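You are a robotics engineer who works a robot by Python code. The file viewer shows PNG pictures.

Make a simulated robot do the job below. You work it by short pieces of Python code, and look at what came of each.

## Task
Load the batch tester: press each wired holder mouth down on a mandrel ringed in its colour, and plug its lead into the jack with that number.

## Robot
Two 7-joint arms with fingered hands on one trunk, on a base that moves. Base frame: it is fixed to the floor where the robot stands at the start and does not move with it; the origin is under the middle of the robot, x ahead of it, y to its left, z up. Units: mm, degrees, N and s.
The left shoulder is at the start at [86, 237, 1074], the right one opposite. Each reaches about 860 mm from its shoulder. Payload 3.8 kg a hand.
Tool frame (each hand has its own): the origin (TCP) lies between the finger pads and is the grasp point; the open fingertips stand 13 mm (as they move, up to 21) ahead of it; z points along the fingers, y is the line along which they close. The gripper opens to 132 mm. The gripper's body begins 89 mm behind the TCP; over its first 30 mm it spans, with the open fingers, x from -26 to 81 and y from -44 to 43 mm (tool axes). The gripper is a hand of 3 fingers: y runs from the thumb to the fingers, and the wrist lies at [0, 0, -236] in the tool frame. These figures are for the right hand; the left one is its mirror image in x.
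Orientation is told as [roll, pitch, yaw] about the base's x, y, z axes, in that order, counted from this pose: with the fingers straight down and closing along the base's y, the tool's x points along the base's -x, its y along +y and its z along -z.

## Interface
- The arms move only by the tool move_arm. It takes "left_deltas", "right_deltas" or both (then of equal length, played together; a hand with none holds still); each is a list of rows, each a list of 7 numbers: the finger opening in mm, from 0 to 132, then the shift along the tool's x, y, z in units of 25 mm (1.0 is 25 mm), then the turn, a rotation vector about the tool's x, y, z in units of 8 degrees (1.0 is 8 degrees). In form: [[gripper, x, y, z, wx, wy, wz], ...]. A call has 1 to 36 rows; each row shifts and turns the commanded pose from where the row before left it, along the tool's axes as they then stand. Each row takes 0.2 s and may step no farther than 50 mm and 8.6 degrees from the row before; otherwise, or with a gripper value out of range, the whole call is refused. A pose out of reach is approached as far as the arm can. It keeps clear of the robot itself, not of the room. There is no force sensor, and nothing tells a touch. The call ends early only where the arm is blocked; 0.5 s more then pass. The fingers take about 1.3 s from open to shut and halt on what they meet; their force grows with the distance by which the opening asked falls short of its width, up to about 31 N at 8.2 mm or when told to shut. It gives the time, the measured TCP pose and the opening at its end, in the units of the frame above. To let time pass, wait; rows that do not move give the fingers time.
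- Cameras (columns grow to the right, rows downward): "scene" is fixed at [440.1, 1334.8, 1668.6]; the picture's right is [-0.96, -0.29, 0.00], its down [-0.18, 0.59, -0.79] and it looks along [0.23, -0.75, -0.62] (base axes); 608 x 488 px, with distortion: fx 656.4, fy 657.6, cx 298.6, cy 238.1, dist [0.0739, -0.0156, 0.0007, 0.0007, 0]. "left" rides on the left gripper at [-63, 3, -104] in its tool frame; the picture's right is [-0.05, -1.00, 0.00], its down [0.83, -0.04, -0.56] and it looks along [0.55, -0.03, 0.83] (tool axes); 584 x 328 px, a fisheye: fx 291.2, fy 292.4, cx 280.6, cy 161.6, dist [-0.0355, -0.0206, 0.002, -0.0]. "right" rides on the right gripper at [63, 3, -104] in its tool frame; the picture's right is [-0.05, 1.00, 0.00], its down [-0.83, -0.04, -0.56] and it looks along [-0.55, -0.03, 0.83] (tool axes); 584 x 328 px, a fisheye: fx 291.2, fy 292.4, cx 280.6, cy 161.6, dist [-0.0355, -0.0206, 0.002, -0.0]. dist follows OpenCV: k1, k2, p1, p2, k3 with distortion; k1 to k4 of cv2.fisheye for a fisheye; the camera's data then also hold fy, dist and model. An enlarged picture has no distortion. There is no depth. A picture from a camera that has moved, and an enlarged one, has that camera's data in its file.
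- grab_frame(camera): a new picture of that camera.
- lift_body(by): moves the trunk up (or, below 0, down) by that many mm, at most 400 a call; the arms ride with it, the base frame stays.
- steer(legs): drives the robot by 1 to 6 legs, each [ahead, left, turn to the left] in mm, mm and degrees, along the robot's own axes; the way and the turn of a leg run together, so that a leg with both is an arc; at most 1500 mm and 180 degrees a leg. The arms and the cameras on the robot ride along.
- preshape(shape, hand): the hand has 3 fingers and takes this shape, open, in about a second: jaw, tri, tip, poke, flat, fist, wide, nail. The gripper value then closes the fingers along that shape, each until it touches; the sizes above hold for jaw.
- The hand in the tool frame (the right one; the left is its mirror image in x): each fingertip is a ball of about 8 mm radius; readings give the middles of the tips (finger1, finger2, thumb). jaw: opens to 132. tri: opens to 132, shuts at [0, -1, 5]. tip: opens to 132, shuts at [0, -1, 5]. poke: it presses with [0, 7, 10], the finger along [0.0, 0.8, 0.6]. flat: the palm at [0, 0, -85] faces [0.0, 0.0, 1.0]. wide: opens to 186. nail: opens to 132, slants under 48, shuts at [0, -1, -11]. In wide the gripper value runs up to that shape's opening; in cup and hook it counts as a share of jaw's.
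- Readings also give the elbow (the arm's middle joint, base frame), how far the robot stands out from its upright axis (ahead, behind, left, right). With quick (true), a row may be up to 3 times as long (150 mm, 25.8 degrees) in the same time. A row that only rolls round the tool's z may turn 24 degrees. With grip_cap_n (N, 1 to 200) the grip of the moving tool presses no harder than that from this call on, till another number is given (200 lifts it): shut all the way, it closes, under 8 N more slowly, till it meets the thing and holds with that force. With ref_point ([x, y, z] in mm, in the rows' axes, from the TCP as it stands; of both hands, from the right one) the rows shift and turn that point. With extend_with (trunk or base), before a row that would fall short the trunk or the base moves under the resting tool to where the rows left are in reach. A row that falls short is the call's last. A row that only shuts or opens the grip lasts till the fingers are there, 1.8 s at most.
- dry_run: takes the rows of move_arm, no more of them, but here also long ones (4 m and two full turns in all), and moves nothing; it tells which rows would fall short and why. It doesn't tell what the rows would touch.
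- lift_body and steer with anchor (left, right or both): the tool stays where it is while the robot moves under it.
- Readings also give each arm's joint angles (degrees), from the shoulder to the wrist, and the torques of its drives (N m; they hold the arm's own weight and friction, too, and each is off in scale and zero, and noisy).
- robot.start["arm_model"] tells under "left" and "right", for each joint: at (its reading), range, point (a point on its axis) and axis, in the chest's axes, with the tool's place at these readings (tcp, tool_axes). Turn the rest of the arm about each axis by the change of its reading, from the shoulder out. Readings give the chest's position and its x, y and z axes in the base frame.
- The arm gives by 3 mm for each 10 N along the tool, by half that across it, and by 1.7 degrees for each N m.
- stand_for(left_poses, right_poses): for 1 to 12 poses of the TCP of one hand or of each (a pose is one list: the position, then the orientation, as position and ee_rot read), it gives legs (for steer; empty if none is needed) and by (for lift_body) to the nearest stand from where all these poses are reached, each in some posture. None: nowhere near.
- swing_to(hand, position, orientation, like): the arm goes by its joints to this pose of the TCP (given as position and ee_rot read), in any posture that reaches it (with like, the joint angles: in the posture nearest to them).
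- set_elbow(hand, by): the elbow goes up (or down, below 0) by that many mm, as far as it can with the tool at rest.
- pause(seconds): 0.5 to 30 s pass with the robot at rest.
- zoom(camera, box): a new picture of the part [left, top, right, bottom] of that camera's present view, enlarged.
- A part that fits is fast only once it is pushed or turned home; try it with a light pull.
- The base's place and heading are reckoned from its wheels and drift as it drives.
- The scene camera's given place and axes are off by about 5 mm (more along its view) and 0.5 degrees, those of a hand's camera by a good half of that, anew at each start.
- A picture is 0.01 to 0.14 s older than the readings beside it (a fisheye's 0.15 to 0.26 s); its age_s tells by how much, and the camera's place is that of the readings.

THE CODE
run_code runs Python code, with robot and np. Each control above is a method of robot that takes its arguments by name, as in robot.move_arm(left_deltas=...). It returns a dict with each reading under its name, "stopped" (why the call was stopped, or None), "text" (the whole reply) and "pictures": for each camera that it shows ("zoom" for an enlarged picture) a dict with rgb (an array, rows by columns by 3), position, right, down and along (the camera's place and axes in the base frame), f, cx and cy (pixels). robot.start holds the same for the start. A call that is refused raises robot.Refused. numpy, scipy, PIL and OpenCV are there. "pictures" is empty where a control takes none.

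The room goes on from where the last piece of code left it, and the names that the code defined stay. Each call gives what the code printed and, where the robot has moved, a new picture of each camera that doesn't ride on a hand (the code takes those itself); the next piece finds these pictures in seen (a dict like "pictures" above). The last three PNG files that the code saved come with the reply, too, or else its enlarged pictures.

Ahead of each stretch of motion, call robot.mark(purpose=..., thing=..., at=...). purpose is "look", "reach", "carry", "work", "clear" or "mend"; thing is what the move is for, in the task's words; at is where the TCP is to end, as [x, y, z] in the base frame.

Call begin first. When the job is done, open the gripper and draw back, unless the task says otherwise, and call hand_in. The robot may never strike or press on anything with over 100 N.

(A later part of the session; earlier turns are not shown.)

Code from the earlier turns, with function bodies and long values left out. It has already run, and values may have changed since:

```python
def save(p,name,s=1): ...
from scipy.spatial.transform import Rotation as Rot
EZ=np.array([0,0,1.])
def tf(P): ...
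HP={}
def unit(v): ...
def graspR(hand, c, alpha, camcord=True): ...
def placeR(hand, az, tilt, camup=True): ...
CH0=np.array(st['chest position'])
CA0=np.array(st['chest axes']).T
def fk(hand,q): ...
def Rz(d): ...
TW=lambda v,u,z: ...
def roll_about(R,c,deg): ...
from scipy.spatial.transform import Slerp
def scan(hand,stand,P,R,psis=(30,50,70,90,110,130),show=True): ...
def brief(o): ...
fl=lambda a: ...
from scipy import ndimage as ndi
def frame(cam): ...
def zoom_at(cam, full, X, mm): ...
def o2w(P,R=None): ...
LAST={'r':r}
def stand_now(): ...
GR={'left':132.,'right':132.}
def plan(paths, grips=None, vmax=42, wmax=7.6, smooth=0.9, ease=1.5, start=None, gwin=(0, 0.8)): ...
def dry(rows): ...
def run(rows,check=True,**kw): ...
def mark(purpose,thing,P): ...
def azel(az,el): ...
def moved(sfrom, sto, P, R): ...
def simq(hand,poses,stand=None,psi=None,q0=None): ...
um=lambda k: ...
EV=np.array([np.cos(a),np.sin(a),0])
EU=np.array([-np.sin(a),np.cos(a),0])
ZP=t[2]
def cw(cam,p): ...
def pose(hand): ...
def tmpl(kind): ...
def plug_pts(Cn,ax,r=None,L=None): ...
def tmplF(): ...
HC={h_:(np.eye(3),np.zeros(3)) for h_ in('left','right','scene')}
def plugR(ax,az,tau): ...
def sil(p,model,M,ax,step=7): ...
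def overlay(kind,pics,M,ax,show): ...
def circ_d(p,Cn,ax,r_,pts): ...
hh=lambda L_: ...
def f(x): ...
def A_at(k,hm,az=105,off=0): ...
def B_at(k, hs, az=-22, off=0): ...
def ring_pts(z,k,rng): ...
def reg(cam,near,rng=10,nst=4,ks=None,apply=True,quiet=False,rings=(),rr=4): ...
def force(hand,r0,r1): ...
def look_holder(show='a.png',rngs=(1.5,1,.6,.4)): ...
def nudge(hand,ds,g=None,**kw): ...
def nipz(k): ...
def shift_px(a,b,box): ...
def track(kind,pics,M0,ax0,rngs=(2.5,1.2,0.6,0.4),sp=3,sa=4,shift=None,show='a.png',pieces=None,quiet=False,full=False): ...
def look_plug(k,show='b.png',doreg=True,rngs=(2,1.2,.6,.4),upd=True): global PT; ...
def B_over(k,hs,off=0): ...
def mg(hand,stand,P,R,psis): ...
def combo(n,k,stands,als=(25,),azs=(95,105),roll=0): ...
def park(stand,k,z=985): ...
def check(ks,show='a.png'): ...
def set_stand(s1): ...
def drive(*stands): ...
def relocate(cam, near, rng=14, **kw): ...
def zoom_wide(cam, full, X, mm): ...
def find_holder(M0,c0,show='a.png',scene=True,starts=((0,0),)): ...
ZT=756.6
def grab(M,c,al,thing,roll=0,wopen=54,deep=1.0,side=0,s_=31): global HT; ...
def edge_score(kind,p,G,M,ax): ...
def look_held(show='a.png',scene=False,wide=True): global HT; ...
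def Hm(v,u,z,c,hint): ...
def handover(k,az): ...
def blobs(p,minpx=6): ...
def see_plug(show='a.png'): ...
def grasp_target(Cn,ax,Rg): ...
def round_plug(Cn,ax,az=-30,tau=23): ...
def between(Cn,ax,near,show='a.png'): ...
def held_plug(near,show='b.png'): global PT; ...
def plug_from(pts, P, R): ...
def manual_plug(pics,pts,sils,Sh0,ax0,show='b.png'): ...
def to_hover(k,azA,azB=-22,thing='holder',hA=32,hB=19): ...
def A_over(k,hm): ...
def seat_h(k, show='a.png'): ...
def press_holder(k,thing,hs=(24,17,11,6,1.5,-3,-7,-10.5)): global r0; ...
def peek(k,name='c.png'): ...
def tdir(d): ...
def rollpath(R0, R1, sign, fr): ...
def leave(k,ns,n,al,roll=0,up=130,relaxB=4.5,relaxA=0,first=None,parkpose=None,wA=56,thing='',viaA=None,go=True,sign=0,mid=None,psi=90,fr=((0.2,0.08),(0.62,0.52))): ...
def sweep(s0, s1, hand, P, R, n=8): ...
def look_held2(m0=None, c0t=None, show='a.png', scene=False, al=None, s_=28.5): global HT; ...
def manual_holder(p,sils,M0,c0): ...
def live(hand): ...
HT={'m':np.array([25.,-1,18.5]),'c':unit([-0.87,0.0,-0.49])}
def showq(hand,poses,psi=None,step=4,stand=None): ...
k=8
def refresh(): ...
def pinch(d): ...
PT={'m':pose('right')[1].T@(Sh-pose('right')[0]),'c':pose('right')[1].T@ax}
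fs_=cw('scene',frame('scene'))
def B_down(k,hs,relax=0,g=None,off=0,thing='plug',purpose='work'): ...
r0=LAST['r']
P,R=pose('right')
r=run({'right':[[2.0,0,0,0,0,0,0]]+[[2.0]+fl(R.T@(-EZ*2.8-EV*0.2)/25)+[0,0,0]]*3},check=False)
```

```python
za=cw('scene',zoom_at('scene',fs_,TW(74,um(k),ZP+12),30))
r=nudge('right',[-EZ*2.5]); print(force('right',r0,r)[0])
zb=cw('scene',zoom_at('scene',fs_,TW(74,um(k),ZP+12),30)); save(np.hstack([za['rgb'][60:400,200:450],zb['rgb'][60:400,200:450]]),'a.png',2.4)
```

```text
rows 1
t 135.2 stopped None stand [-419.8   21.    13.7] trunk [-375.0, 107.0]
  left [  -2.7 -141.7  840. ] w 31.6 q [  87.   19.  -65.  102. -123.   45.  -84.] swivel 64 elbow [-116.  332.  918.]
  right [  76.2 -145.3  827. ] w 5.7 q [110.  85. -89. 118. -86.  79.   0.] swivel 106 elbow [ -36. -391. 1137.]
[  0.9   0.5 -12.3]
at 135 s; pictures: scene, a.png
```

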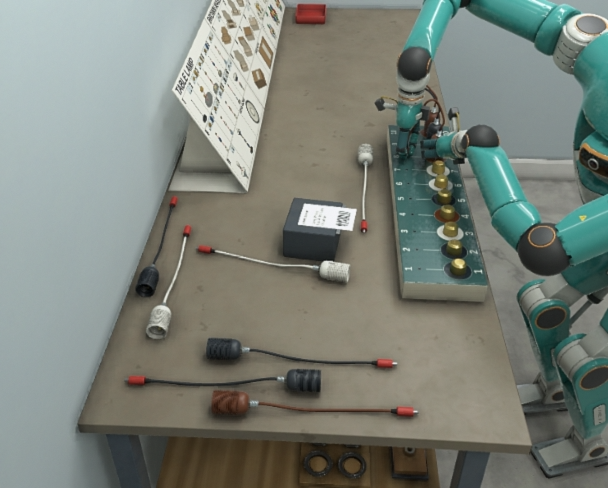

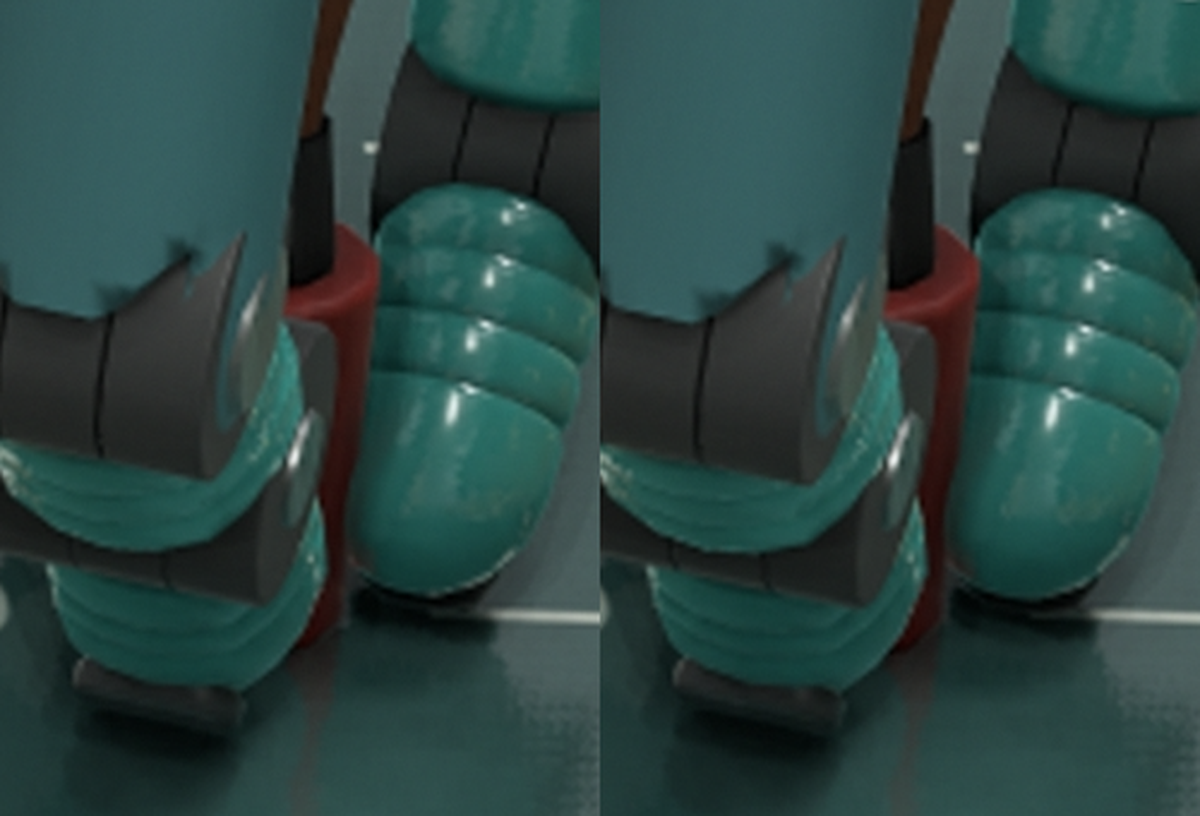

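```python
def rolled(R,c,roll):
    # roll>0: wrist leans toward -v (for cords along v: toward -u), roll<0: the other way
    if not roll: return R
    R1=roll_about(R,c,abs(roll)); R2=roll_about(R,c,-abs(roll)); e=EV if abs(c@EU)>0.7 else EU
    return R1 if (R1[:,2]@e>R2[:,2]@e)==(roll>0) else R2
def pickpose(n,al,roll=0):
    B,N,P=HP[n]; c=unit((N-B)*[1,1,0]); R=rolled(graspR('left',c,al),c,roll); return N-c*45.5-5*R[:,2],R
# refit the remaining holders in the scene camera
fs_=cw('scene',frame('scene')); B,N,Pp=HP['w1']; c0=unit((N-B)*[1,1,0]); zs=cw('scene',zoom_at('scene',fs_,N-c0*38,70))
M,c=track('holder',[zs],N-c0*74,c0,rngs=(3,2,1,.6),sp=2); print(tf(M),tf(N-c0*74),tdir(c))
for st in [(-420,21,13.7),(-350,-20,10),(-330,0,10),(-310,40,10),(-330,-60,5),(-300,0,5),(-300,60,0),(-330,60,0),(-350,-100,0),(-350,100,-10)]:
    combo('w1',7,[st],als=(28,),azs=(97,108),roll=-15)
```

```text
holder base [ 167.4 -235.3  775.2] tilt v,u deg [ 0.5 57.3] n [59] good 47 view shifts [-0.  0.]
[ 167.4 -235.3  775.2] [ 166.9 -235.6  775.9] [ 0.  1. -0.]
(-420, 21, 13.7) al28 pick [-99, -99] | az97 place [37, 36] hand [30, 30] | az108 place [30, 29] hand [22, 22] | B [25, 37] [23, 33]
(-350, -20, 10) al28 pick [-99, -99] | az97 place [16, 15] hand [11, 10] | az108 place [10, 9] hand [4, 3] | B [27, 27] [28, 39]
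(-330, 0, 10) al28 pick [14, 15] | az97 place [14, 13] hand [7, 7] | az108 place [8, 8] hand [0, 0] | B [22, 21] [28, 33]
(-310, 40, 10) al28 pick [-99, -99] | az97 place [14, 14] hand [5, 4] | az108 place [10, 4] hand [-1, -1] | B [15, 15] [25, 25]
(-330, -60, 5) al28 pick [39, 40] | az97 place [6, 5] hand [4, 3] | az108 place [0, 0] hand [-3, -3] | B [30, 31] [29, 39]
(-300, 0, 5) al28 pick [31, 32] | az97 place [5, 4] hand [-2, -2] | az108 place [0, 0] hand [-9, -9] | B [20, 20] [29, 31]
(-300, 60, 0) al28 pick [26, 28] | az97 place [8, 7] hand [-3, -4] | az108 place [2, -4] hand [-9, -10] | B [21, 21] [27, 31]
(-330, 60, 0) al28 pick [21, 22] | az97 place [12, 12] hand [1, 1] | az108 place [7, 0] hand [-4, -5] | B [26, 28] [25, 36]
(-350, -100, 0) al28 pick [44, 53] | az97 place [4, 4] hand [6, 6] | az108 place [-1, -2] hand [0, 0] | B [29, 41] [26, 36]
(-350, 100, -10) al28 pick [28, 29] | az97 place [12, 11] hand [0, 0] | az108 place [3, -1] hand [-5, -6] | B [23, 35] [20, 30]
at 135 s; pictures: a.png
```

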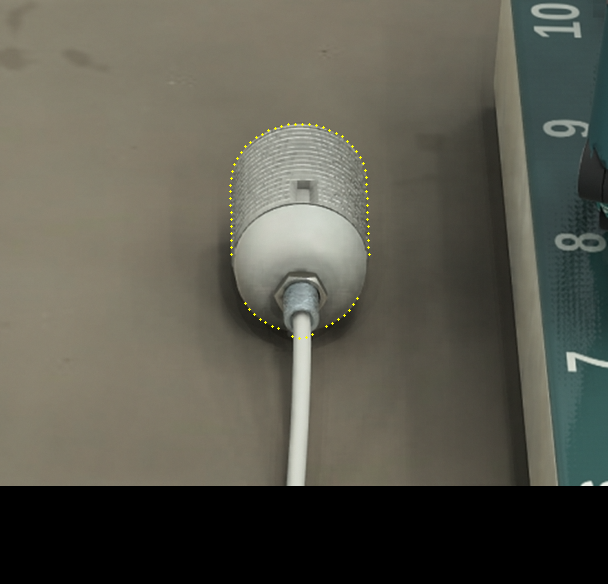

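```python
def combo2(n,k,stands,al=28,azs=(92,100),roll=0,hv=(100,150)):
    for stand in stands:
        P,R=pickpose(n,al,roll); s_=f"{stand} pick {mg('left',stand,P,R,(75,100))} pre {mg('left',stand,P+EZ*110,R,(85,))}"
        for az in azs: s_+=f" | az{az} place {mg('left',stand,TW(0,um(k),ZP+30),placeR('left',az,87-al),(60,80))} hand {mg('left',stand,TW(hv[0],um(k)+hv[1],ZP+205),placeR('left',az,87-al),(60,80))}"
        print(s_,'| B',mg('right',stand,TW(74,um(k),ZP+22),placeR('right',-22,5,False),(90,105)),mg('right',stand,TW(hv[0]+72,um(k)+hv[1]-52,ZP+80),placeR('right',-30,20,False),(90,105)))
combo2('w1',7,[(-335,60,0),(-345,80,-5),(-340,110,-8),(-330,140,-12),(-350,30,2),(-360,0,3),(-365,50,-3),(-320,120,-5)],roll=-15)
print(brief(scan('left',(-335,60,0),*pickpose('w1',28,-15)))); print(brief(scan('left',(-335,60,0),TW(0,um(7),ZP+30),placeR('left',95,59))))
```

```text
(-335, 60, 0) pick [19, 20] pre [25] | az92 place [16, 15] hand [21, 21] | az100 place [12, 11] hand [15, 15] | B [21, 20] [22, 31]
(-345, 80, -5) pick [22, 24] pre [29] | az92 place [15, 15] hand [19, 19] | az100 place [12, 9] hand [14, 13] | B [26, 27] [19, 28]
(-340, 110, -8) pick [19, 19] pre [28] | az92 place [16, 16] hand [17, 16] | az100 place [13, 6] hand [11, 11] | B [25, 28] [18, 26]
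(-330, 140, -12) pick [23, 23] pre [30] | az92 place [16, 12] hand [13, 12] | az100 place [8, 2] hand [8, 7] | B [25, 29] [17, 25]
(-350, 30, 2) pick [19, 20] pre [26] | az92 place [16, 16] hand [26, 25] | az100 place [12, 12] hand [20, 19] | B [24, 23] [22, 30]
(-360, 0, 3) pick [23, 25] pre [30] | az92 place [16, 16] hand [29, 29] | az100 place [12, 11] hand [23, 23] | B [26, 27] [22, 30]
(-365, 50, -3) pick [16, 17] pre [28] | az92 place [17, 16] hand [25, 24] | az100 place [13, 12] hand [19, 18] | B [26, 31] [19, 27]
(-320, 120, -5) pick [-99, -99] pre [21] | az92 place [17, 16] hand [16, 15] | az100 place [11, 4] hand [10, 10] | B [20, 20] [20, 29]
30:11[26,-120,82,48] 50:15[26,-101,77,50] 70:18[26,-82,72,50] 90:20[27,-62,67,49] 110:20[27,-41,64,45] 130:18[26,-20,61,41]
30:15[128,-133,71,-97] 50:14[129,-132,57,-83] 70:14[129,-137,44,-66] 90:13[130,-150,32,-41] 110:-13[129,-177,27,-3] 130:9[129,154,30,34]
at 135 s; pictures: none, as the robot has not moved
```

```python
def leave(k,ns,n,al,roll=0,up=130,relaxB=6.5,relaxA=0,first=None,parkpose=None,wA=52,thing='',viaA=None,go=True,sign=0,mid=None,psi=None,fr=((0.2,0.08),(0.62,0.52)),gB0=28.):
    sn=stand_now(); P,R=pose('right'); Pl,Rl=pose('left'); gB=GR['right']; first=np.zeros(3) if first is None else first
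    rows={'right':[[gB]+fl(R.T@first/25)+[0,0,0],[gB]+fl(R.T@EZ*relaxB/25)+[0,0,0],[16.,0,0,0,0,0,0],[gB0,0,0,0,0,0,0]],
          'left':[[0.]+fl(Rl.T@EZ*relaxA/25)+[0,0,0],[0.,0,0,0,0,0,0],[44.,0,0,0,0,0,0],[52.,0,0,0,0,0,0]]}
    if not first.any() and not relaxA: rows={h_:v[1:] for h_,v in rows.items()}
    g0=dict(GR); GR.update(left=52.,right=gB0)
    if n: Pk,Rk=pickpose(n,al,roll); pre=moved(ns,sn,Pk+EZ*up,Rk)
    else: pre=viaA
    Bp=parkpose or (TW(150,um(k)+10,1000),placeR('right',-32,18,False))
    Rs,ph=rollpath(Rl,pre[1],sign,fr); P2=Pl-Rl[:,2]*110+EU*50+EZ*35; Pm=(P2+pre[0])/2+EZ*25 if mid is None else mid
    Wl=[(Pl-Rl[:,2]*55,Rl),(P2,Rs[0]),(Pm,Rs[1]),pre]; B3=TW(150,um(k)-10,995) if parkpose else Bp[0]
    Wr=[(P+azel(-12,0)*28+EZ*28,R),(P+azel(-8,0)*62+EZ*85,R),(B3,Slerp([0,1],Rot.from_matrix([R,Bp[1]]))(0.7 if parkpose else 1).as_matrix()),Bp]
    rows2,poses=plan({'left':Wl,'right':Wr},{'left':wA,'right':42},gwin=(0.3,0.9)); GR.update(g0)
    print('pre',tf(pre[0]),'roll',round(ph),len(rows2['left']))
    rows={h_:rows[h_]+rows2[h_] for h_ in rows}
    if not go:
        showq('left',poses['left'],psi); showq('right',poses['right'],None,8); print('dry',dry(rows)); print(sweep(sn,ns,'left',*poses['left'][-1],n=4)); print(sweep(sn,ns,'right',*poses['right'][-1],n=4)[:,3:]); return rows,poses
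    mark('clear',thing,pre[0]); return run(rows)
ns=(-352,50,-2)
LV=dict(k=8,ns=ns,n='w1',al=28,roll=-15,up=125,sign=-1,mid=TW(70,0,940),parkpose=(TW(140,-320,1010),placeR('right',-35,15,False)),wA=49,thing='brown holder and its plug at station 8')
rows,poses=leave(go=False,**LV)
```

```text
pre [149.8 -83.7 905.2] roll -191 29
0 [85, 23, -63, 109, -125, 47, -80, 1, -118, 348, 918] [-5, -130, 848]
4 [86, 39, -47, 123, -103, 63, -69, 1, -136, 434, 959] [-21, -12, 929]
8 [90, 38, -45, 115, -97, 69, -45, 1, -121, 422, 979] [10, -1, 937]
12 [95, 34, -46, 103, -92, 73, -23, 1, -104, 400, 996] [44, -1, 939]
16 [99, 30, -47, 91, -88, 77, 0, 1, -90, 372, 1011] [76, -7, 937]
20 [104, 22, -49, 78, -90, 80, 26, 1, -75, 325, 1023] [102, -34, 926]
24 [109, 14, -50, 60, -90, 83, 48, 1, -68, 269, 1040] [129, -61, 914]
28 [116, 4, -49, 37, -87, 85, 60, 1, -72, 205, 1064] [150, -84, 905]
28 [116, 4, -49, 37, -87, 85, 60, 1, -72, 205, 1064] [150, -84, 905]
0 [113, 84, -91, 118, -84, 80, 1, 1, -34, -389, 1145] [83, -147, 834]
8 [132, 83, -99, 98, -68, 89, -13, 1, -38, -372, 1195] [142, -156, 943]
16 [140, 84, -105, 88, -57, 94, -16, 1, -49, -373, 1215] [149, -173, 996]
24 [151, 93, -121, 82, -55, 98, -29, 1, -90, -413, 1217] [143, -277, 1006]
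28 [155, 95, -127, 77, -55, 101, -35, 1, -100, -422, 1216] [140, -320, 1010]
dry True
[[-420.   21.   14.  150.  -84.  905.]
 [-404.   30.   10.  157. -113.  905.]
 [-387.   38.    6.  163. -144.  905.]
 [-370.   45.    2.  167. -174.  905.]
 [-352.   50.   -2.  168. -205.  905.]]
[[ 140. -320. 1010.]
 [ 132. -349. 1010.]
 [ 121. -376. 1010.]
 [ 109. -403. 1010.]
 [  95. -430. 1010.]]
at 135 s; pictures: scene
```

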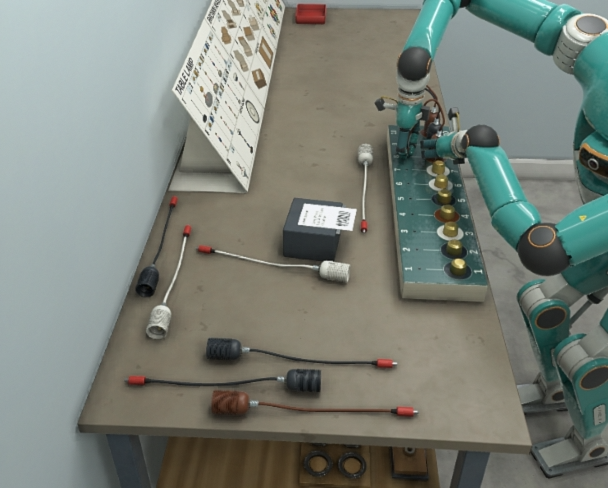

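```python
r=leave(**LV)
check([8,9])
```

```text
pre [149.8 -83.7 905.2] roll -191 29
rows 32
t 143.2 stopped None stand [-419.8   21.    13.7] trunk [-375.0, 107.0]
  left [150.7 -83.6 901.1] w 50.0 q [124.  -6. -56.  11. -77.  84.  46.] swivel 68 elbow [ -95.  147. 1093.]
  right [ 140.1 -319.6 1008.8] w 41.0 q [119.  98. -82.  75. -64. 109. -32.] swivel 93 elbow [ -92. -433. 1171.]
at 143 s; pictures: scene, a.png
```

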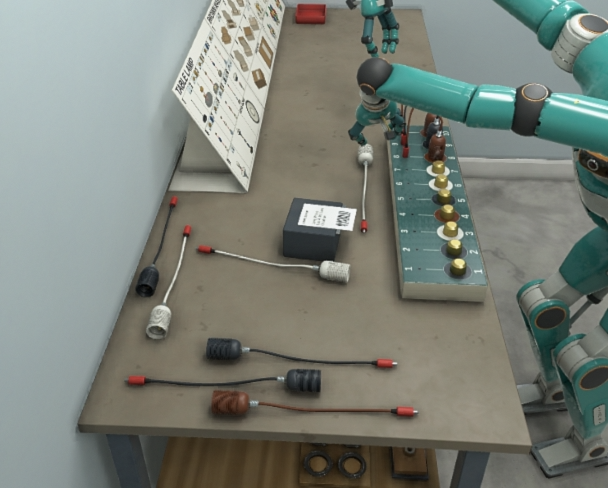

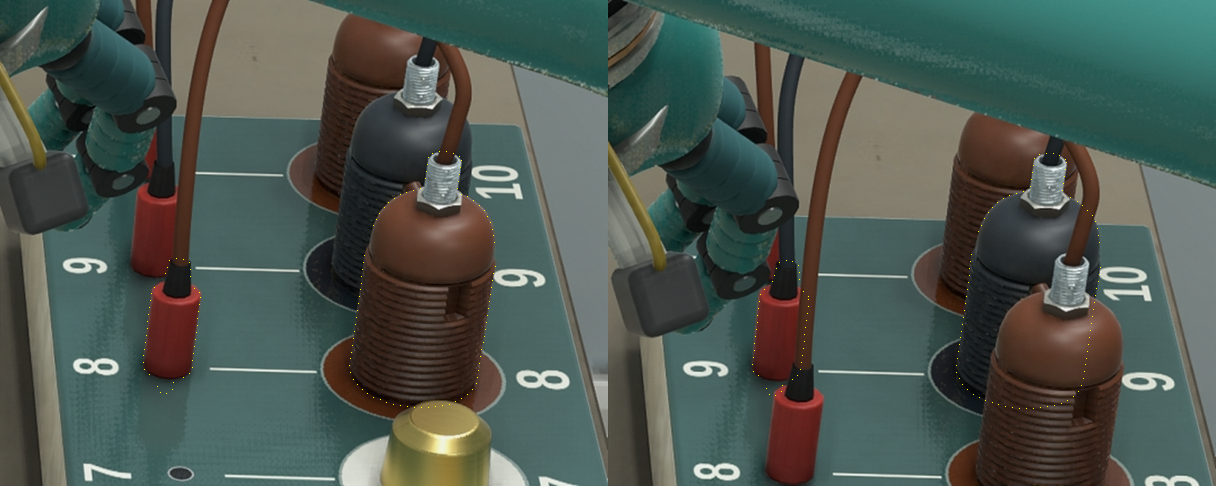

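```python
r=LAST['r']; sn=stand_now(); x,y,hd=r['robot x, y, heading']; Rb=Rz(hd)
ch=Rb.T@(np.array(r['chest position'])-[x,y,0]); ca=Rb.T@np.array(r['chest axes']).T
print(ch,CH0); print(np.round(ca,3).tolist(),np.round(CA0,3).tolist())
q=np.array(r['left_joint angles']); T,RT,pts,axs=fk('left',q); A=np.array(r['chest axes']).T; print(A@T+r['chest position'],r['left_position'])
print(HC['left'][1],tf(o2w(r['left_position'])),tf(pose('left')[0]), np.degrees(Rot.from_matrix(HC['left'][0]).as_rotvec()))
print(brief(scan('left',sn,*pose('left'))))
```

```text
[  39.7    2.4 1074.4] [  41.9   -0.  1074.7]
[[0.893, -0.007, 0.45], [0.006, 1.0, 0.003], [-0.45, -0.0, 0.893]] [[0.893, 0.0, 0.45], [0.0, 1.0, 0.0], [-0.45, 0.0, 0.893]]
[651.4  24.1 901.3] [651.3, 25.1, 899.6]
[-6.6 -3.1  1.2] [156.2 -90.8 899.6] [150.7 -83.6 901.1] [-0.1 -0.   0.7]
30:18[34,-118,94,57] 50:23[35,-99,88,59] 70:27[35,-80,82,59] 90:30[35,-61,76,57] 110:30[35,-41,71,52] 130:29[35,-20,67,46]
at 143 s; pictures: none, as the robot has not moved
```

```python
def unHC(hand,stand,P,R):
    sn=stand_now(); P1,R1=moved(stand,sn,P,R); Rc,dc=HC[hand]; return moved(sn,stand,Rc.T@(P1-dc),Rc.T@R1)
_scan0,_simq0=scan,simq
def scan(hand,stand,P,R,psis=(30,50,70,90,110,130),show=True): return _scan0(hand,stand,*unHC(hand,stand,P,R),psis=psis)
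def simq(hand,poses,stand=None,psi=None,q0=None):
    st=stand or stand_now(); return _simq0(hand,[unHC(hand,st,P,R) for P,R in poses],stand,psi,q0)
print(brief(scan('left',sn,*pose('left'))))
combo2('w1',7,[(-352,50,-2),(-350,20,-2),(-345,20,-2),(-355,0,-1),(-350,0,0),(-360,-20,0),(-355,20,-5),(-340,40,-3)],roll=-15,azs=(90,96))
```

```text
30:16[24,-119,91,52] 50:20[25,-99,87,53] 70:23[25,-80,83,53] 90:23[25,-60,78,52] 110:23[25,-40,75,49] 130:23[25,-19,72,44]
(-352, 50, -2) pick [-99, -99] pre [25] | az90 place [19, 18] hand [27, 26] | az96 place [15, 15] hand [22, 21] | B [26, 27] [20, 28]
(-350, 20, -2) pick [28, 30] pre [34] | az90 place [15, 15] hand [26, 25] | az96 place [12, 11] hand [22, 21] | B [27, 29] [21, 29]
(-345, 20, -2) pick [29, 31] pre [35] | az90 place [14, 14] hand [25, 24] | az96 place [11, 10] hand [20, 20] | B [27, 28] [21, 29]
(-355, 0, -1) pick [30, 32] pre [36] | az90 place [15, 15] hand [28, 28] | az96 place [12, 11] hand [24, 23] | B [27, 30] [21, 29]
(-350, 0, 0) pick [29, 31] pre [35] | az90 place [15, 15] hand [28, 27] | az96 place [12, 11] hand [24, 23] | B [27, 28] [22, 30]
(-360, -20, 0) pick [32, 34] pre [37] | az90 place [16, 15] hand [31, 30] | az96 place [12, 11] hand [26, 26] | B [27, 32] [21, 28]
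(-355, 20, -5) pick [34, 36] pre [39] | az90 place [14, 13] hand [25, 24] | az96 place [10, 10] hand [20, 20] | B [27, 33] [19, 27]
(-340, 40, -3) pick [27, 29] pre [33] | az90 place [15, 14] hand [23, 22] | az96 place [11, 11] hand [19, 18] | B [26, 26] [21, 29]
at 143 s; pictures: none, as the robot has not moved
```

```python
ns=(-356,10,-2.5); print(sweep(stand_now(),ns,'left',*pose('left'),n=4)[:,3:])
Pk,Rk=pickpose('w1',28,-15); mark('reach','white holder for station 7',Pk+EZ*120); r=drive(ns)
```

```text
[[ 151.  -84.  901.]
 [ 158. -125.  901.]
 [ 163. -166.  901.]
 [ 164. -208.  901.]
 [ 163. -249.  901.]]
legs [[ 62.6 -17.2 -16.2]]
by wheels [-360.2   11.6   -2.4]
t 144.7 stopped None stand [-356.    10.    -2.5] trunk [-375.0, 106.0]
  left [ 162.2 -255.   904.1] w 50.0 q [124.  -6. -56.  11. -77.  84.  46.] swivel 68 elbow [  -9.   36. 1094.]
  right [  84.3 -479.5 1009.6] w 41.0 q [119.  98. -82.  75. -64. 109. -32.] swivel 94 elbow [-169. -519. 1172.]
at 145 s; pictures: scene
```

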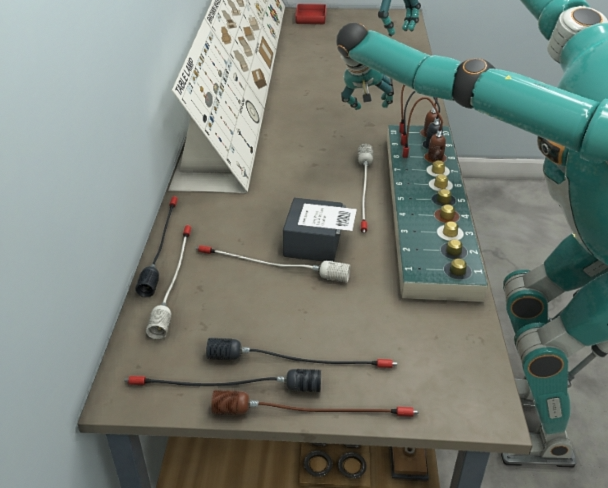

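```python
refresh(); save(np.vstack([frame('left')['rgb'],frame('right')['rgb']]),'b.png')
x=reg('right',um(9),rng=14,apply=False); x=reg('left',um(9),rng=14,apply=False)
```

```text
settle left [ 1.  -0.5 -0.9]
  settle right [-0.  -0.4 -0. ]
right no marks
left marks F10 rings [] shift(v,u,z) [-0.6 -0.7  0.1] total rot [-0.01, 0.0, 0.0] rms 0.0
at 145 s; pictures: b.png
```

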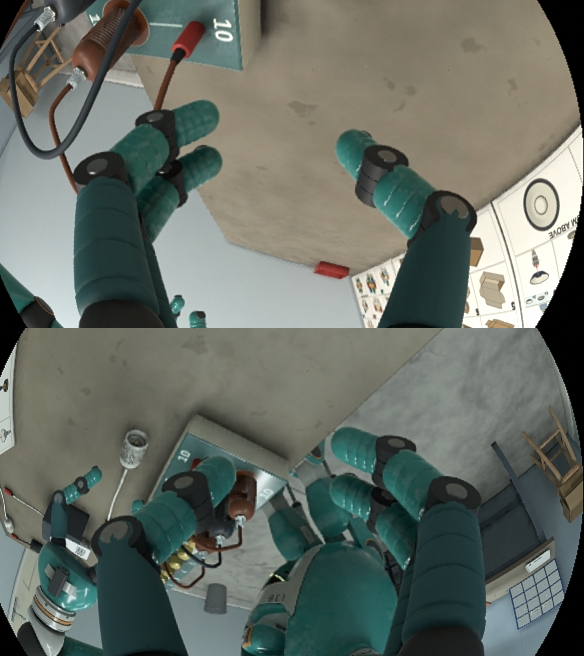

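```python
B,N,Pp=HP['w1']; c0=unit((N-B)*[1,1,0]); Pk,Rk=pickpose('w1',28,-15); Ph=Pk-Rk[:,2]*50
rows,poses=plan({'left':[(Ph,Rk)]},{'left':49},vmax=34); mark('reach','white holder for station 7',Pk); r=run(rows)
```

```text
rows 5
t 146.0 stopped None stand [-355.6    9.9   -2.5] trunk [-375.0, 106.0]
  left [ 179.8 -180.3  821.7] w 50.0 q [107.  13. -60.  46. -81.  78.  56.] swivel 71 elbow [  50.  151. 1019.]
  right [  84.8 -480.5 1009.4] w 41.0 q [119.  98. -82.  75. -64. 109. -32.] swivel 93 elbow [-172. -519. 1170.]
at 146 s; pictures: scene
```

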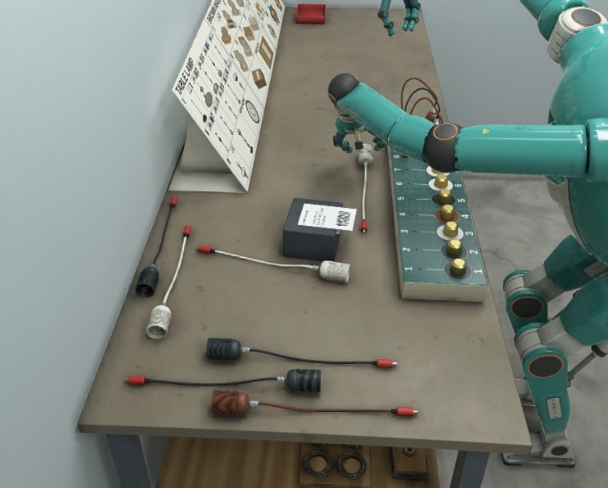

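```python
refresh(); reg('left',um(9),rng=6)
M,c=find_holder(N-c0*74,c0,starts=((0,0),(0,-2.5),(0,2.5),(3,0),(-3,0)))
save(frame('left'),'b.png')
```

```text
settle left [ 1.8 -0.3  0.6]
  settle right [-0.5  0.8 -0.1]
left no marks
holder base [ 163.4 -233.9  776.2] tilt v,u deg [ 1.  57.3] n [10, 25] good 17 view shifts [-0.   0.  -0.4  0.3]
  axis az 89.0 el 1.6 grip point [ 163.9 -202.9  777. ] table+19.2 = 775.8
at 146 s; pictures: a.png, b.png
```

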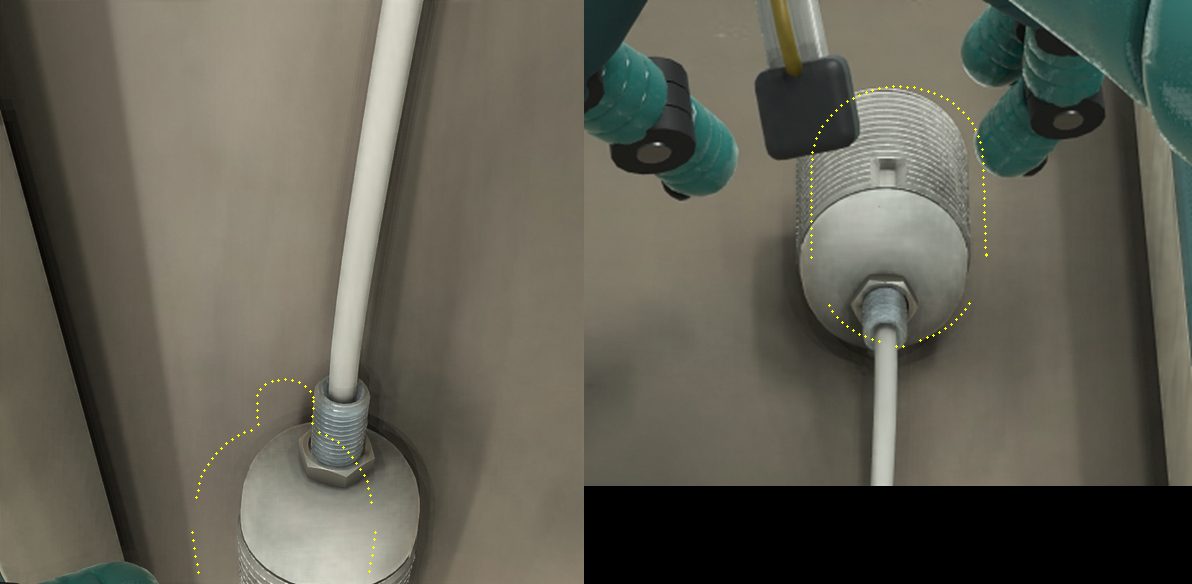

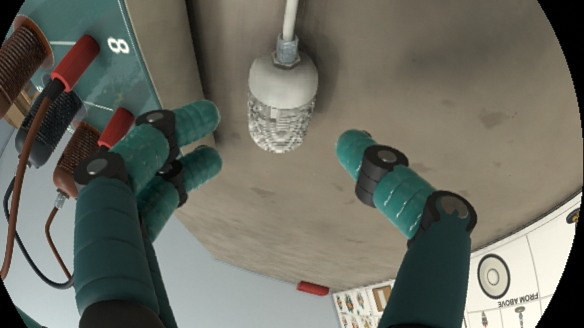

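```python
def find_holder(M0,c0,show='a.png',rg=9):
    fl_=cw('left',frame('left')); X=M0+c0*36; z1=cw('left',zoom_at('left',fl_,X,55)); G=ndi.gaussian_filter(np.sqrt(z1['rgb'].astype(float)+4),(2.5,2.5,0))
    nn=np.cross(EZ,c0); gs=np.arange(-rg,rg+.1,1.5); cands=sorted([(edge_score('holder',z1,G,M0+c0*a_+nn*b_,c0),a_,b_) for a_ in gs for b_ in gs],reverse=True)
    res_=[track('holder',[z1],M0+c0*a_+nn*b_,c0,rngs=(2.5,1.2,.6,.4),sp=3,sa=3,show=None,quiet=True,full=True) for _,a_,b_ in cands[:6]]
    best=max(res_,key=lambda x:x[2]); M,c=track('holder',[z1],best[0],best[1],rngs=(1,.6,.4),show=show)
    print('  axis az',round(np.degrees(np.arctan2(c@EU,c@EV)),1),'el',round(np.degrees(np.arcsin(c[2])),1),'grip point',tf(M+c*28.5),'table+19.2 =',round(ZT+19.2,1),'vs guess',tdir(M-M0))
    return M,c
M,c=find_holder(N-c0*74,c0)
```

```text
holder base [ 171.7 -231.5  773.7] tilt v,u deg [ 1.9 57.2] n [97] good 64 view shifts [-0. -0.]
  axis az 88.1 el 2.4 grip point [ 172.7 -203.   774.9] table+19.2 = 775.8 vs guess [ 4.9  4.2 -2.2]
at 146 s; pictures: a.png
```

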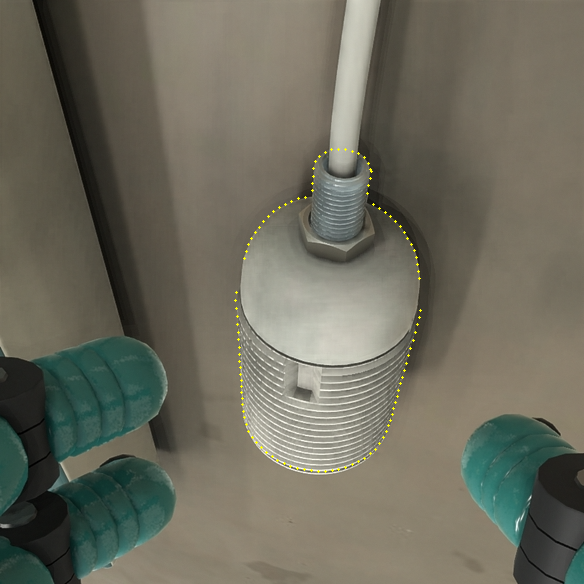

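```python
def grab(M,c,al,thing,roll=0,wopen=51,deep=1.5,side=0,s_=28.5):
    global HT
    c=unit(c*[1,1,0]); R=rolled(graspR('left',c,al),c,roll); G=M+c*s_; G[2]=(G[2]+ZT+19.2)/2 if abs(G[2]-ZT-19.2)<1.5 else G[2]; G=G-EZ*deep+side-R@np.array([0,-0.45,4.5])
    rows,poses=plan({'left':[(G-R[:,2]*24,R),(G,R)]},{'left':wopen},vmax=22,gwin=(0,0.6),smooth=0.4,ease=1.5)
    rows['left']+=[[0.,0,0,0,0,0,0]]
    mark('reach',thing,G); r=run(rows)
    if r is None: return None
    P,R=pose('left'); print('  err',np.array([(P-G)@EV,(P-G)@EU,(P-G)[2]]),r['left_fingertips'])
    ct=R.T@c; HT={'m':np.array([0,-0.5,5.5])-ct*s_,'c':ct}; return r
M=M+c*28.5-unit(c*[1,1,0])*28.5
r=grab(M,c,28,'white holder for station 7',roll=-15,wopen=49)
```

```text
rows 5
t 148.3 stopped None stand [-355.6    9.9   -2.5] trunk [-375.0, 106.0]
  left [ 175.  -200.6  781.6] w 33.0 q [105.   7. -61.  38. -82.  75.  50.] swivel 71 elbow [  35.  123. 1003.]
  right [  84.6 -480.3 1009.5] w 41.0 q [119.  98. -82.  75. -64. 109. -32.] swivel 93 elbow [-172. -519. 1170.]
  err [1.6 0.4 3.8] [[-12.1, 23.3, 5.8], [12.2, 22.5, 5.2], [0.3, -23.7, 2.7]]
at 148 s; pictures: scene
```

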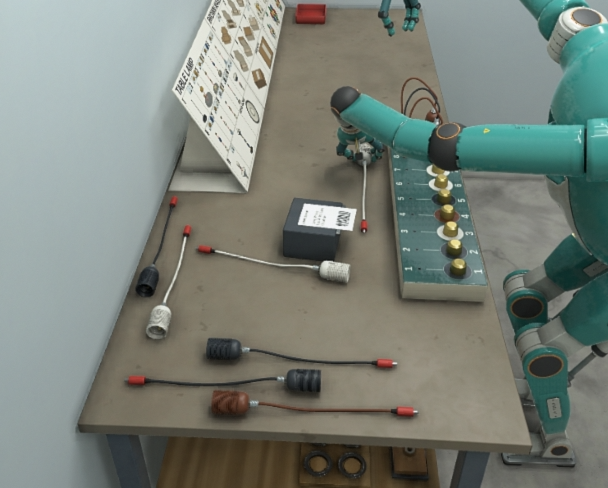

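```python
refresh(); M,c=look_held()
```

```text
settle left [-0.6 -0.6  0.5]
  settle right [-0.5  0.9 -0. ]
holder base [ 175.6 -234.6  778.2] tilt v,u deg [-0.5 57.3] n [114] good 95 view shifts [ 0. -0.]
  in tool [27.9 -3.2 18.5] [-0.883, 0.043, -0.467] [1.37, 1.68, 1.15, 0.92, 1.25, 1.74, 0.99]
at 148 s; pictures: a.png
```

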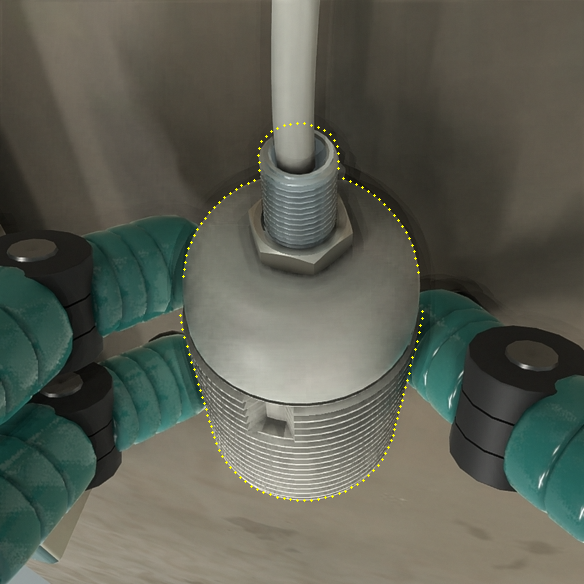

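```python
k=7; P,R=pose('left'); Pr,Rr_=pose('right'); Rb=placeR('right',-32,18,False)
Hf=Hm(100,um(k)+150,985,EZ,azel(93,0))
W=[(P-R[:,2]*45+EZ*35,R),Hm(170,-180,975,azel(60,10),EZ),Hm(145,-85,1005,azel(10,40),unit(EZ+azel(105,0)*0.8)),Hm(115,10,995,azel(-22,68),azel(95,10)),Hf]
Wr=[(Pr,Rr_),(Pr,Rr_),(TW(110,-410,1010),Rr_),(TW(155,-240,1002),Rb),(TW(190,-115,985),Rb)]
rows,poses=plan({'left':W,'right':Wr},{'left':0,'right':42}); showq('left',poses['left']); showq('right',poses['right'],None,6); print(dry(rows))
```

```text
0 [106, 8, -61, 40, -82, 76, 51, 1, 38, 127, 1011] [176, -197, 795]
4 [117, 13, -55, 43, -84, 91, 42, 1, 50, 135, 1080] [185, -166, 918]
8 [121, 18, -52, 54, -89, 97, 23, 1, 54, 154, 1116] [183, -141, 989]
12 [116, 29, -50, 77, -92, 91, 6, 1, 66, 223, 1102] [177, -115, 1005]
16 [111, 40, -48, 92, -92, 82, -18, 1, 63, 288, 1089] [171, -89, 1020]
20 [103, 51, -45, 102, -84, 71, -49, 1, 45, 358, 1072] [156, -51, 1027]
24 [94, 60, -41, 105, -67, 66, -90, 1, 15, 415, 1054] [134, -3, 1026]
28 [74, 72, -26, 118, -62, 56, -121, 1, -52, 487, 1024] [104, 58, 1019]
29 [72, 73, -24, 119, -62, 55, -123, 1, -60, 493, 1021] [102, 63, 1018]
0 [118, 98, -80, 76, -64, 109, -32, 1, -169, -520, 1171] [84, -479, 1010]
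6 [118, 98, -80, 76, -64, 109, -31, 1, -168, -520, 1171] [84, -478, 1010]
12 [119, 96, -80, 79, -62, 108, -26, 1, -156, -515, 1172] [97, -446, 1010]
18 [120, 91, -79, 81, -61, 106, -20, 1, -135, -505, 1172] [112, -400, 1009]
24 [121, 73, -76, 80, -60, 106, -18, 1, -52, -444, 1168] [149, -264, 1003]
29 [123, 50, -76, 67, -62, 103, -12, 1, 19, -337, 1157] [190, -115, 985]
True
at 148 s; pictures: scene
```

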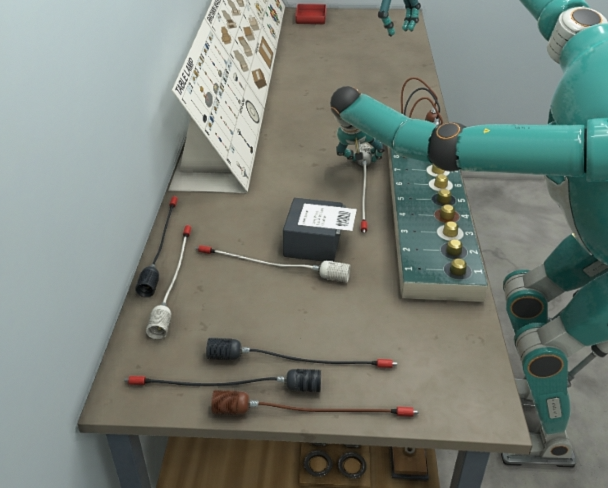

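```python
mark('carry','white holder for station 7',Hf[0]); r=run(rows)
```

```text
rows 30
t 155.5 stopped None stand [-355.6    9.9   -2.5] trunk [-375.0, 106.0]
  left [ 100.    63.1 1017. ] w 32.6 q [  67.   63.  -14.  118.  -70.   65. -118.] swivel 59 elbow [-50. 470. 969.]
  right [ 190.1 -114.3  985.8] w 41.0 q [125.  50. -79.  67. -60. 101. -13.] swivel 96 elbow [  16. -334. 1165.]
at 156 s; pictures: scene
```

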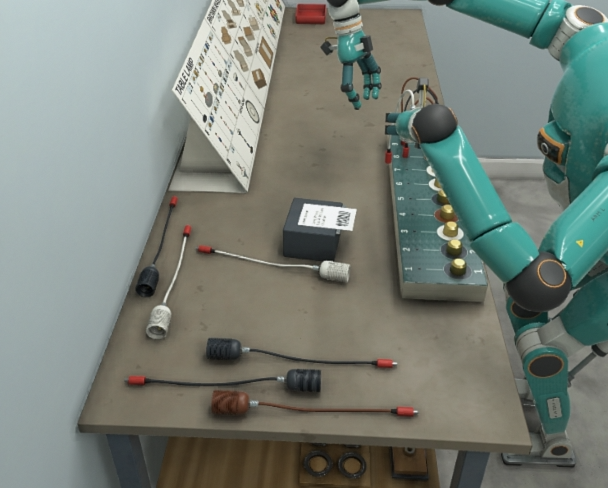

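```python
def at_handover(k):
    refresh(); relocate('right',um(k)); reg('right',um(k),rng=5); look_held(show='c.png')
    return see_plug()
Cn,ax=at_handover(7)
```

```text
settle left [ 3.4  0.6 -0.3]
  settle right [-1.3 -0.2 -0.3]
right marks J7 N7 J6 N6 F6 N5 F5 F9 rings [] shift(v,u,z) [-0.7  7.8 -2.9] total rot [-0.35, 0.04, 0.92] rms 0.04
  stand [-357.9   11.8   -2. ]
right marks J7 N7 J6 N6 F6 N5 F5 F9 rings [] shift(v,u,z) [ 0.1  0.1 -3. ] total rot [-0.35, 0.04, 0.39] rms 0.04
holder base [ 98.5  65.7 983.2] tilt v,u deg [0.3 1.6] n [114] good 97 view shifts [ 0. -0.]
  in tool [27.5 -3.3 19.4] [-0.868, 0.04, -0.495] [1.71, 1.71, 1.71, 1.41, 1.27, 1.72, 1.27]
plug base [133.8 -21.5 871.4] tilt v,u deg [-0.3  2.7] n [2, 72] good 65 view shifts [-0.  -0.   0.6 -0.3]
  cost 1.9 plug centre [133.7 -20.8 884.5] from mouth [ 35.2 -86.6 -98.8] az -68
at 157 s; pictures: c.png, a.png
```

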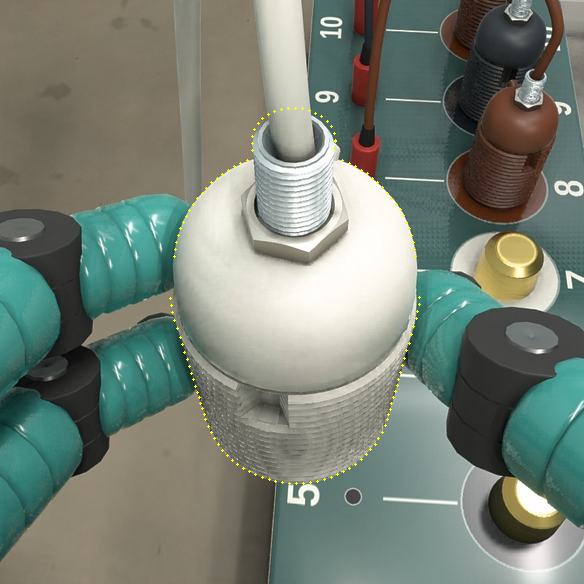

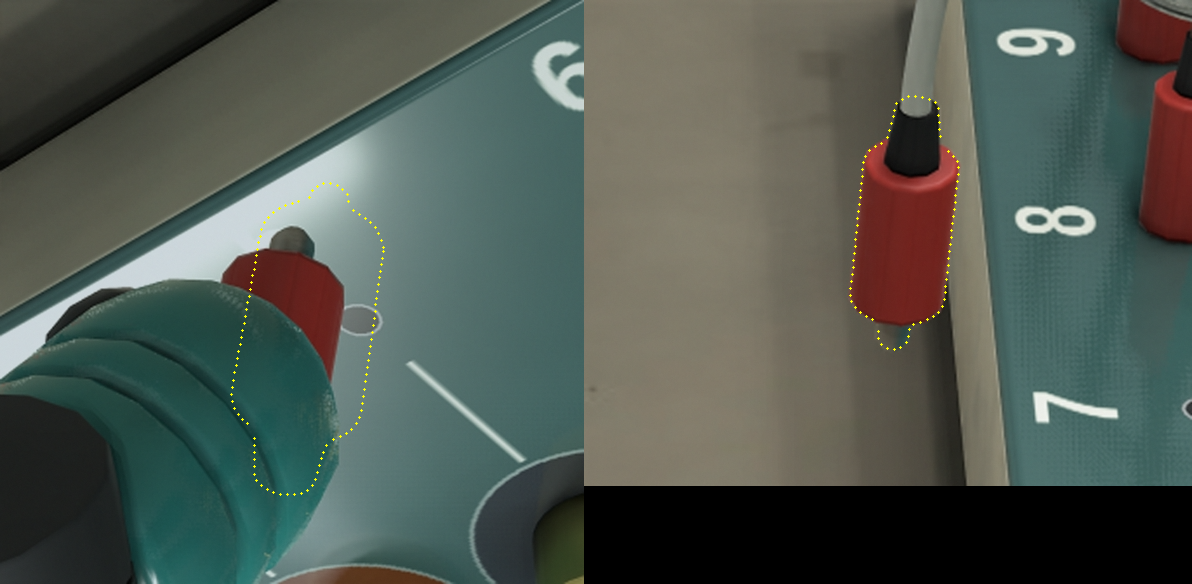

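```python
def refit_plug(Cn,ax,rg=14,show='a.png'):
    fr=cw('right',frame('right')); fs_=cw('scene',frame('scene')); pics=[cw('right',zoom_at('right',fr,Cn,34)),cw('scene',zoom_at('scene',fs_,Cn,40))]; d=unit(Cn-fs_['position'])
    res_=[track('plug',pics,Cn+d*t_-ax*13.1,ax,rngs=(2,1.2,.6,.4),shift=[0.05,0.7],show=None,quiet=True,full=True) for t_ in np.arange(-rg,rg+1,2.5)]
    print([x[2] for x in res_]); b=max(res_,key=lambda x:x[2]); Sh,ax=track('plug',pics,b[0],b[1],rngs=(1,.6,.4),shift=[0.05,0.7],show=show); return Sh+ax*13.1,ax
Cn,ax=refit_plug(Cn,ax); print(tf(Cn))
for az in (90,95): print(simq('left',[A_at(7,80,az,off=EU*18),A_at(7,32,az),A_at(7,-10,az)]))
for az in (-30,-45,-60):
    Rg=plugR(ax,az,22); print(az,simq('right',[(grasp_target(Cn,ax,Rg),Rg)]))
```

```text
[62, 61, 86, 87, 87, 59, 60, 61, 62, 64, 71, 66]
plug base [133.6 -15.9 875.9] tilt v,u deg [-0.4  5. ] n [38, 73] good 87 view shifts [ 0.   0.  -0.3  0.2]
[133.5 -14.7 889. ]
[[  70.   46.  -38.  133. -104.   57.  -95.    1.  -26.  398.  912.]
 [  67.   44.  -44.  130. -111.   52.  -98.    1.  -37.  389.  890.]
 [  63.   43.  -47.  127. -113.   48. -103.    1.  -54.  394.  873.]]
[[  69.   46.  -38.  136. -113.   57.  -86.    1.  -28.  398.  910.]
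 [  66.   44.  -45.  133. -120.   53.  -89.    1.  -39.  390.  888.]
 [  62.   44.  -49.  130. -122.   48.  -93.    1.  -57.  396.  871.]]
-30 [[ 119.   40.  -79.   76.  -63.   93.    1.    1.   39. -286. 1121.]]
-45 [[ 118.   45.  -79.   82.  -64.   87.   16.    1.   33. -310. 1124.]]
-60 [[ 118.   49.  -78.   89.  -66.   80.   33.    1.   25. -332. 1126.]]
at 157 s; pictures: a.png
```

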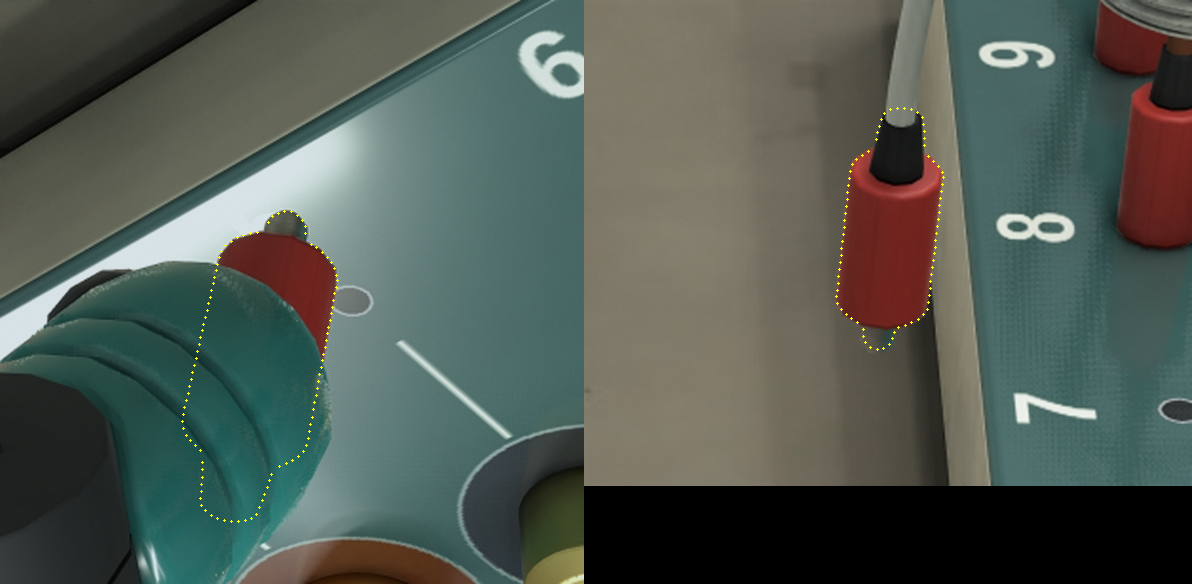

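```python
SG=17.5
r=round_plug(Cn,ax,az=-55,tau=21)
```

```text
rows 7
t 158.7 stopped None stand [-357.9   11.8   -2. ] trunk [-375.0, 106.0]
  left [  96.6   69.3 1016.7] w 31.2 q [  66.   63.  -15.  118.  -69.   65. -119.] swivel 60 elbow [-59. 478. 975.]
  right [138.3 -16.1 895.6] w 40.9 q [121.  48. -84.  86. -63.  79.  26.] swivel 101 elbow [  24. -320. 1147.]
at 159 s; pictures: scene
```

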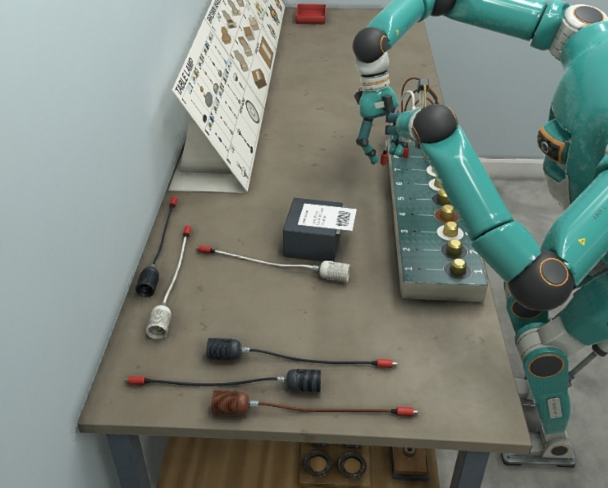

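```python
refresh(); Cn,ax,d=between(Cn,ax,um(k)+60)
```

```text
settle left [ 3.6  0.6 -0.3]
  settle right [0.4 1.9 0.3]
right marks J6 N6 F6 J7 N7 F7 N5 F8 rings [] shift(v,u,z) [-1.2 -1.8  0.2] total rot [-0.23, 0.13, 0.37] rms 0.06
plug base [137.5 -12.4 874.6] tilt v,u deg [-1.5  4. ] n [107, 72] good 142 view shifts [ 0.   0.  -0.3  0.5]
  centre [137.2 -11.5 887.6] tool axis [-0.36, 0.02, -0.93] shift needed [-2.5 -4.4  1.7]
at 159 s; pictures: a.png
```

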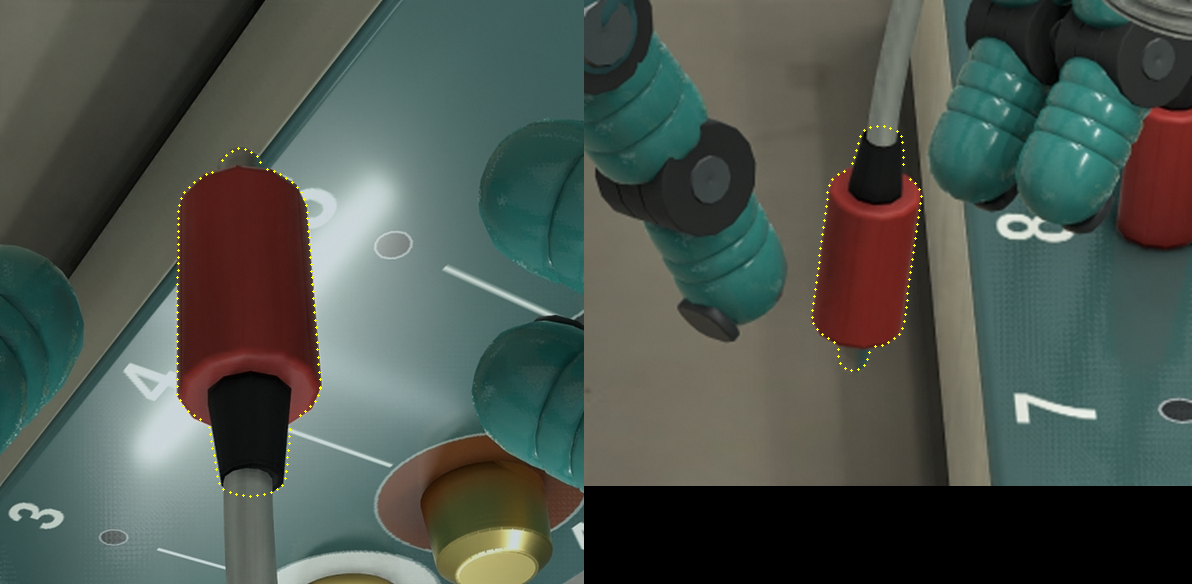

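```python
def pinch(d,g=5.5):
    rows={'right':[[29.]+fl(d/25)+[0,0,0],[19.,0,0,0,0,0,0],[12.,0,0,0,0,0,0],[g,0,0,0,0,0,0]]}
    r=run(rows,check=False,grip_cap_n=20); print(r['right_fingertips']); return r
r=pinch(d)
```

```text
rows 4
t 161.3 stopped None stand [-357.9   11.8   -2. ] trunk [-375.0, 106.0]
  left [  96.8   69.2 1016.8] w 31.7 q [  66.   63.  -15.  118.  -69.   65. -119.] swivel 60 elbow [-59. 478. 975.]
  right [138.1 -12.2 895.2] w 11.2 q [121.  47. -84.  85. -63.  79.  26.] swivel 101 elbow [  27. -318. 1142.]
[[12.1, 11.0, 4.0], [-11.9, 13.3, 3.3], [0.0, -8.3, 1.7]]
at 161 s; pictures: scene
```

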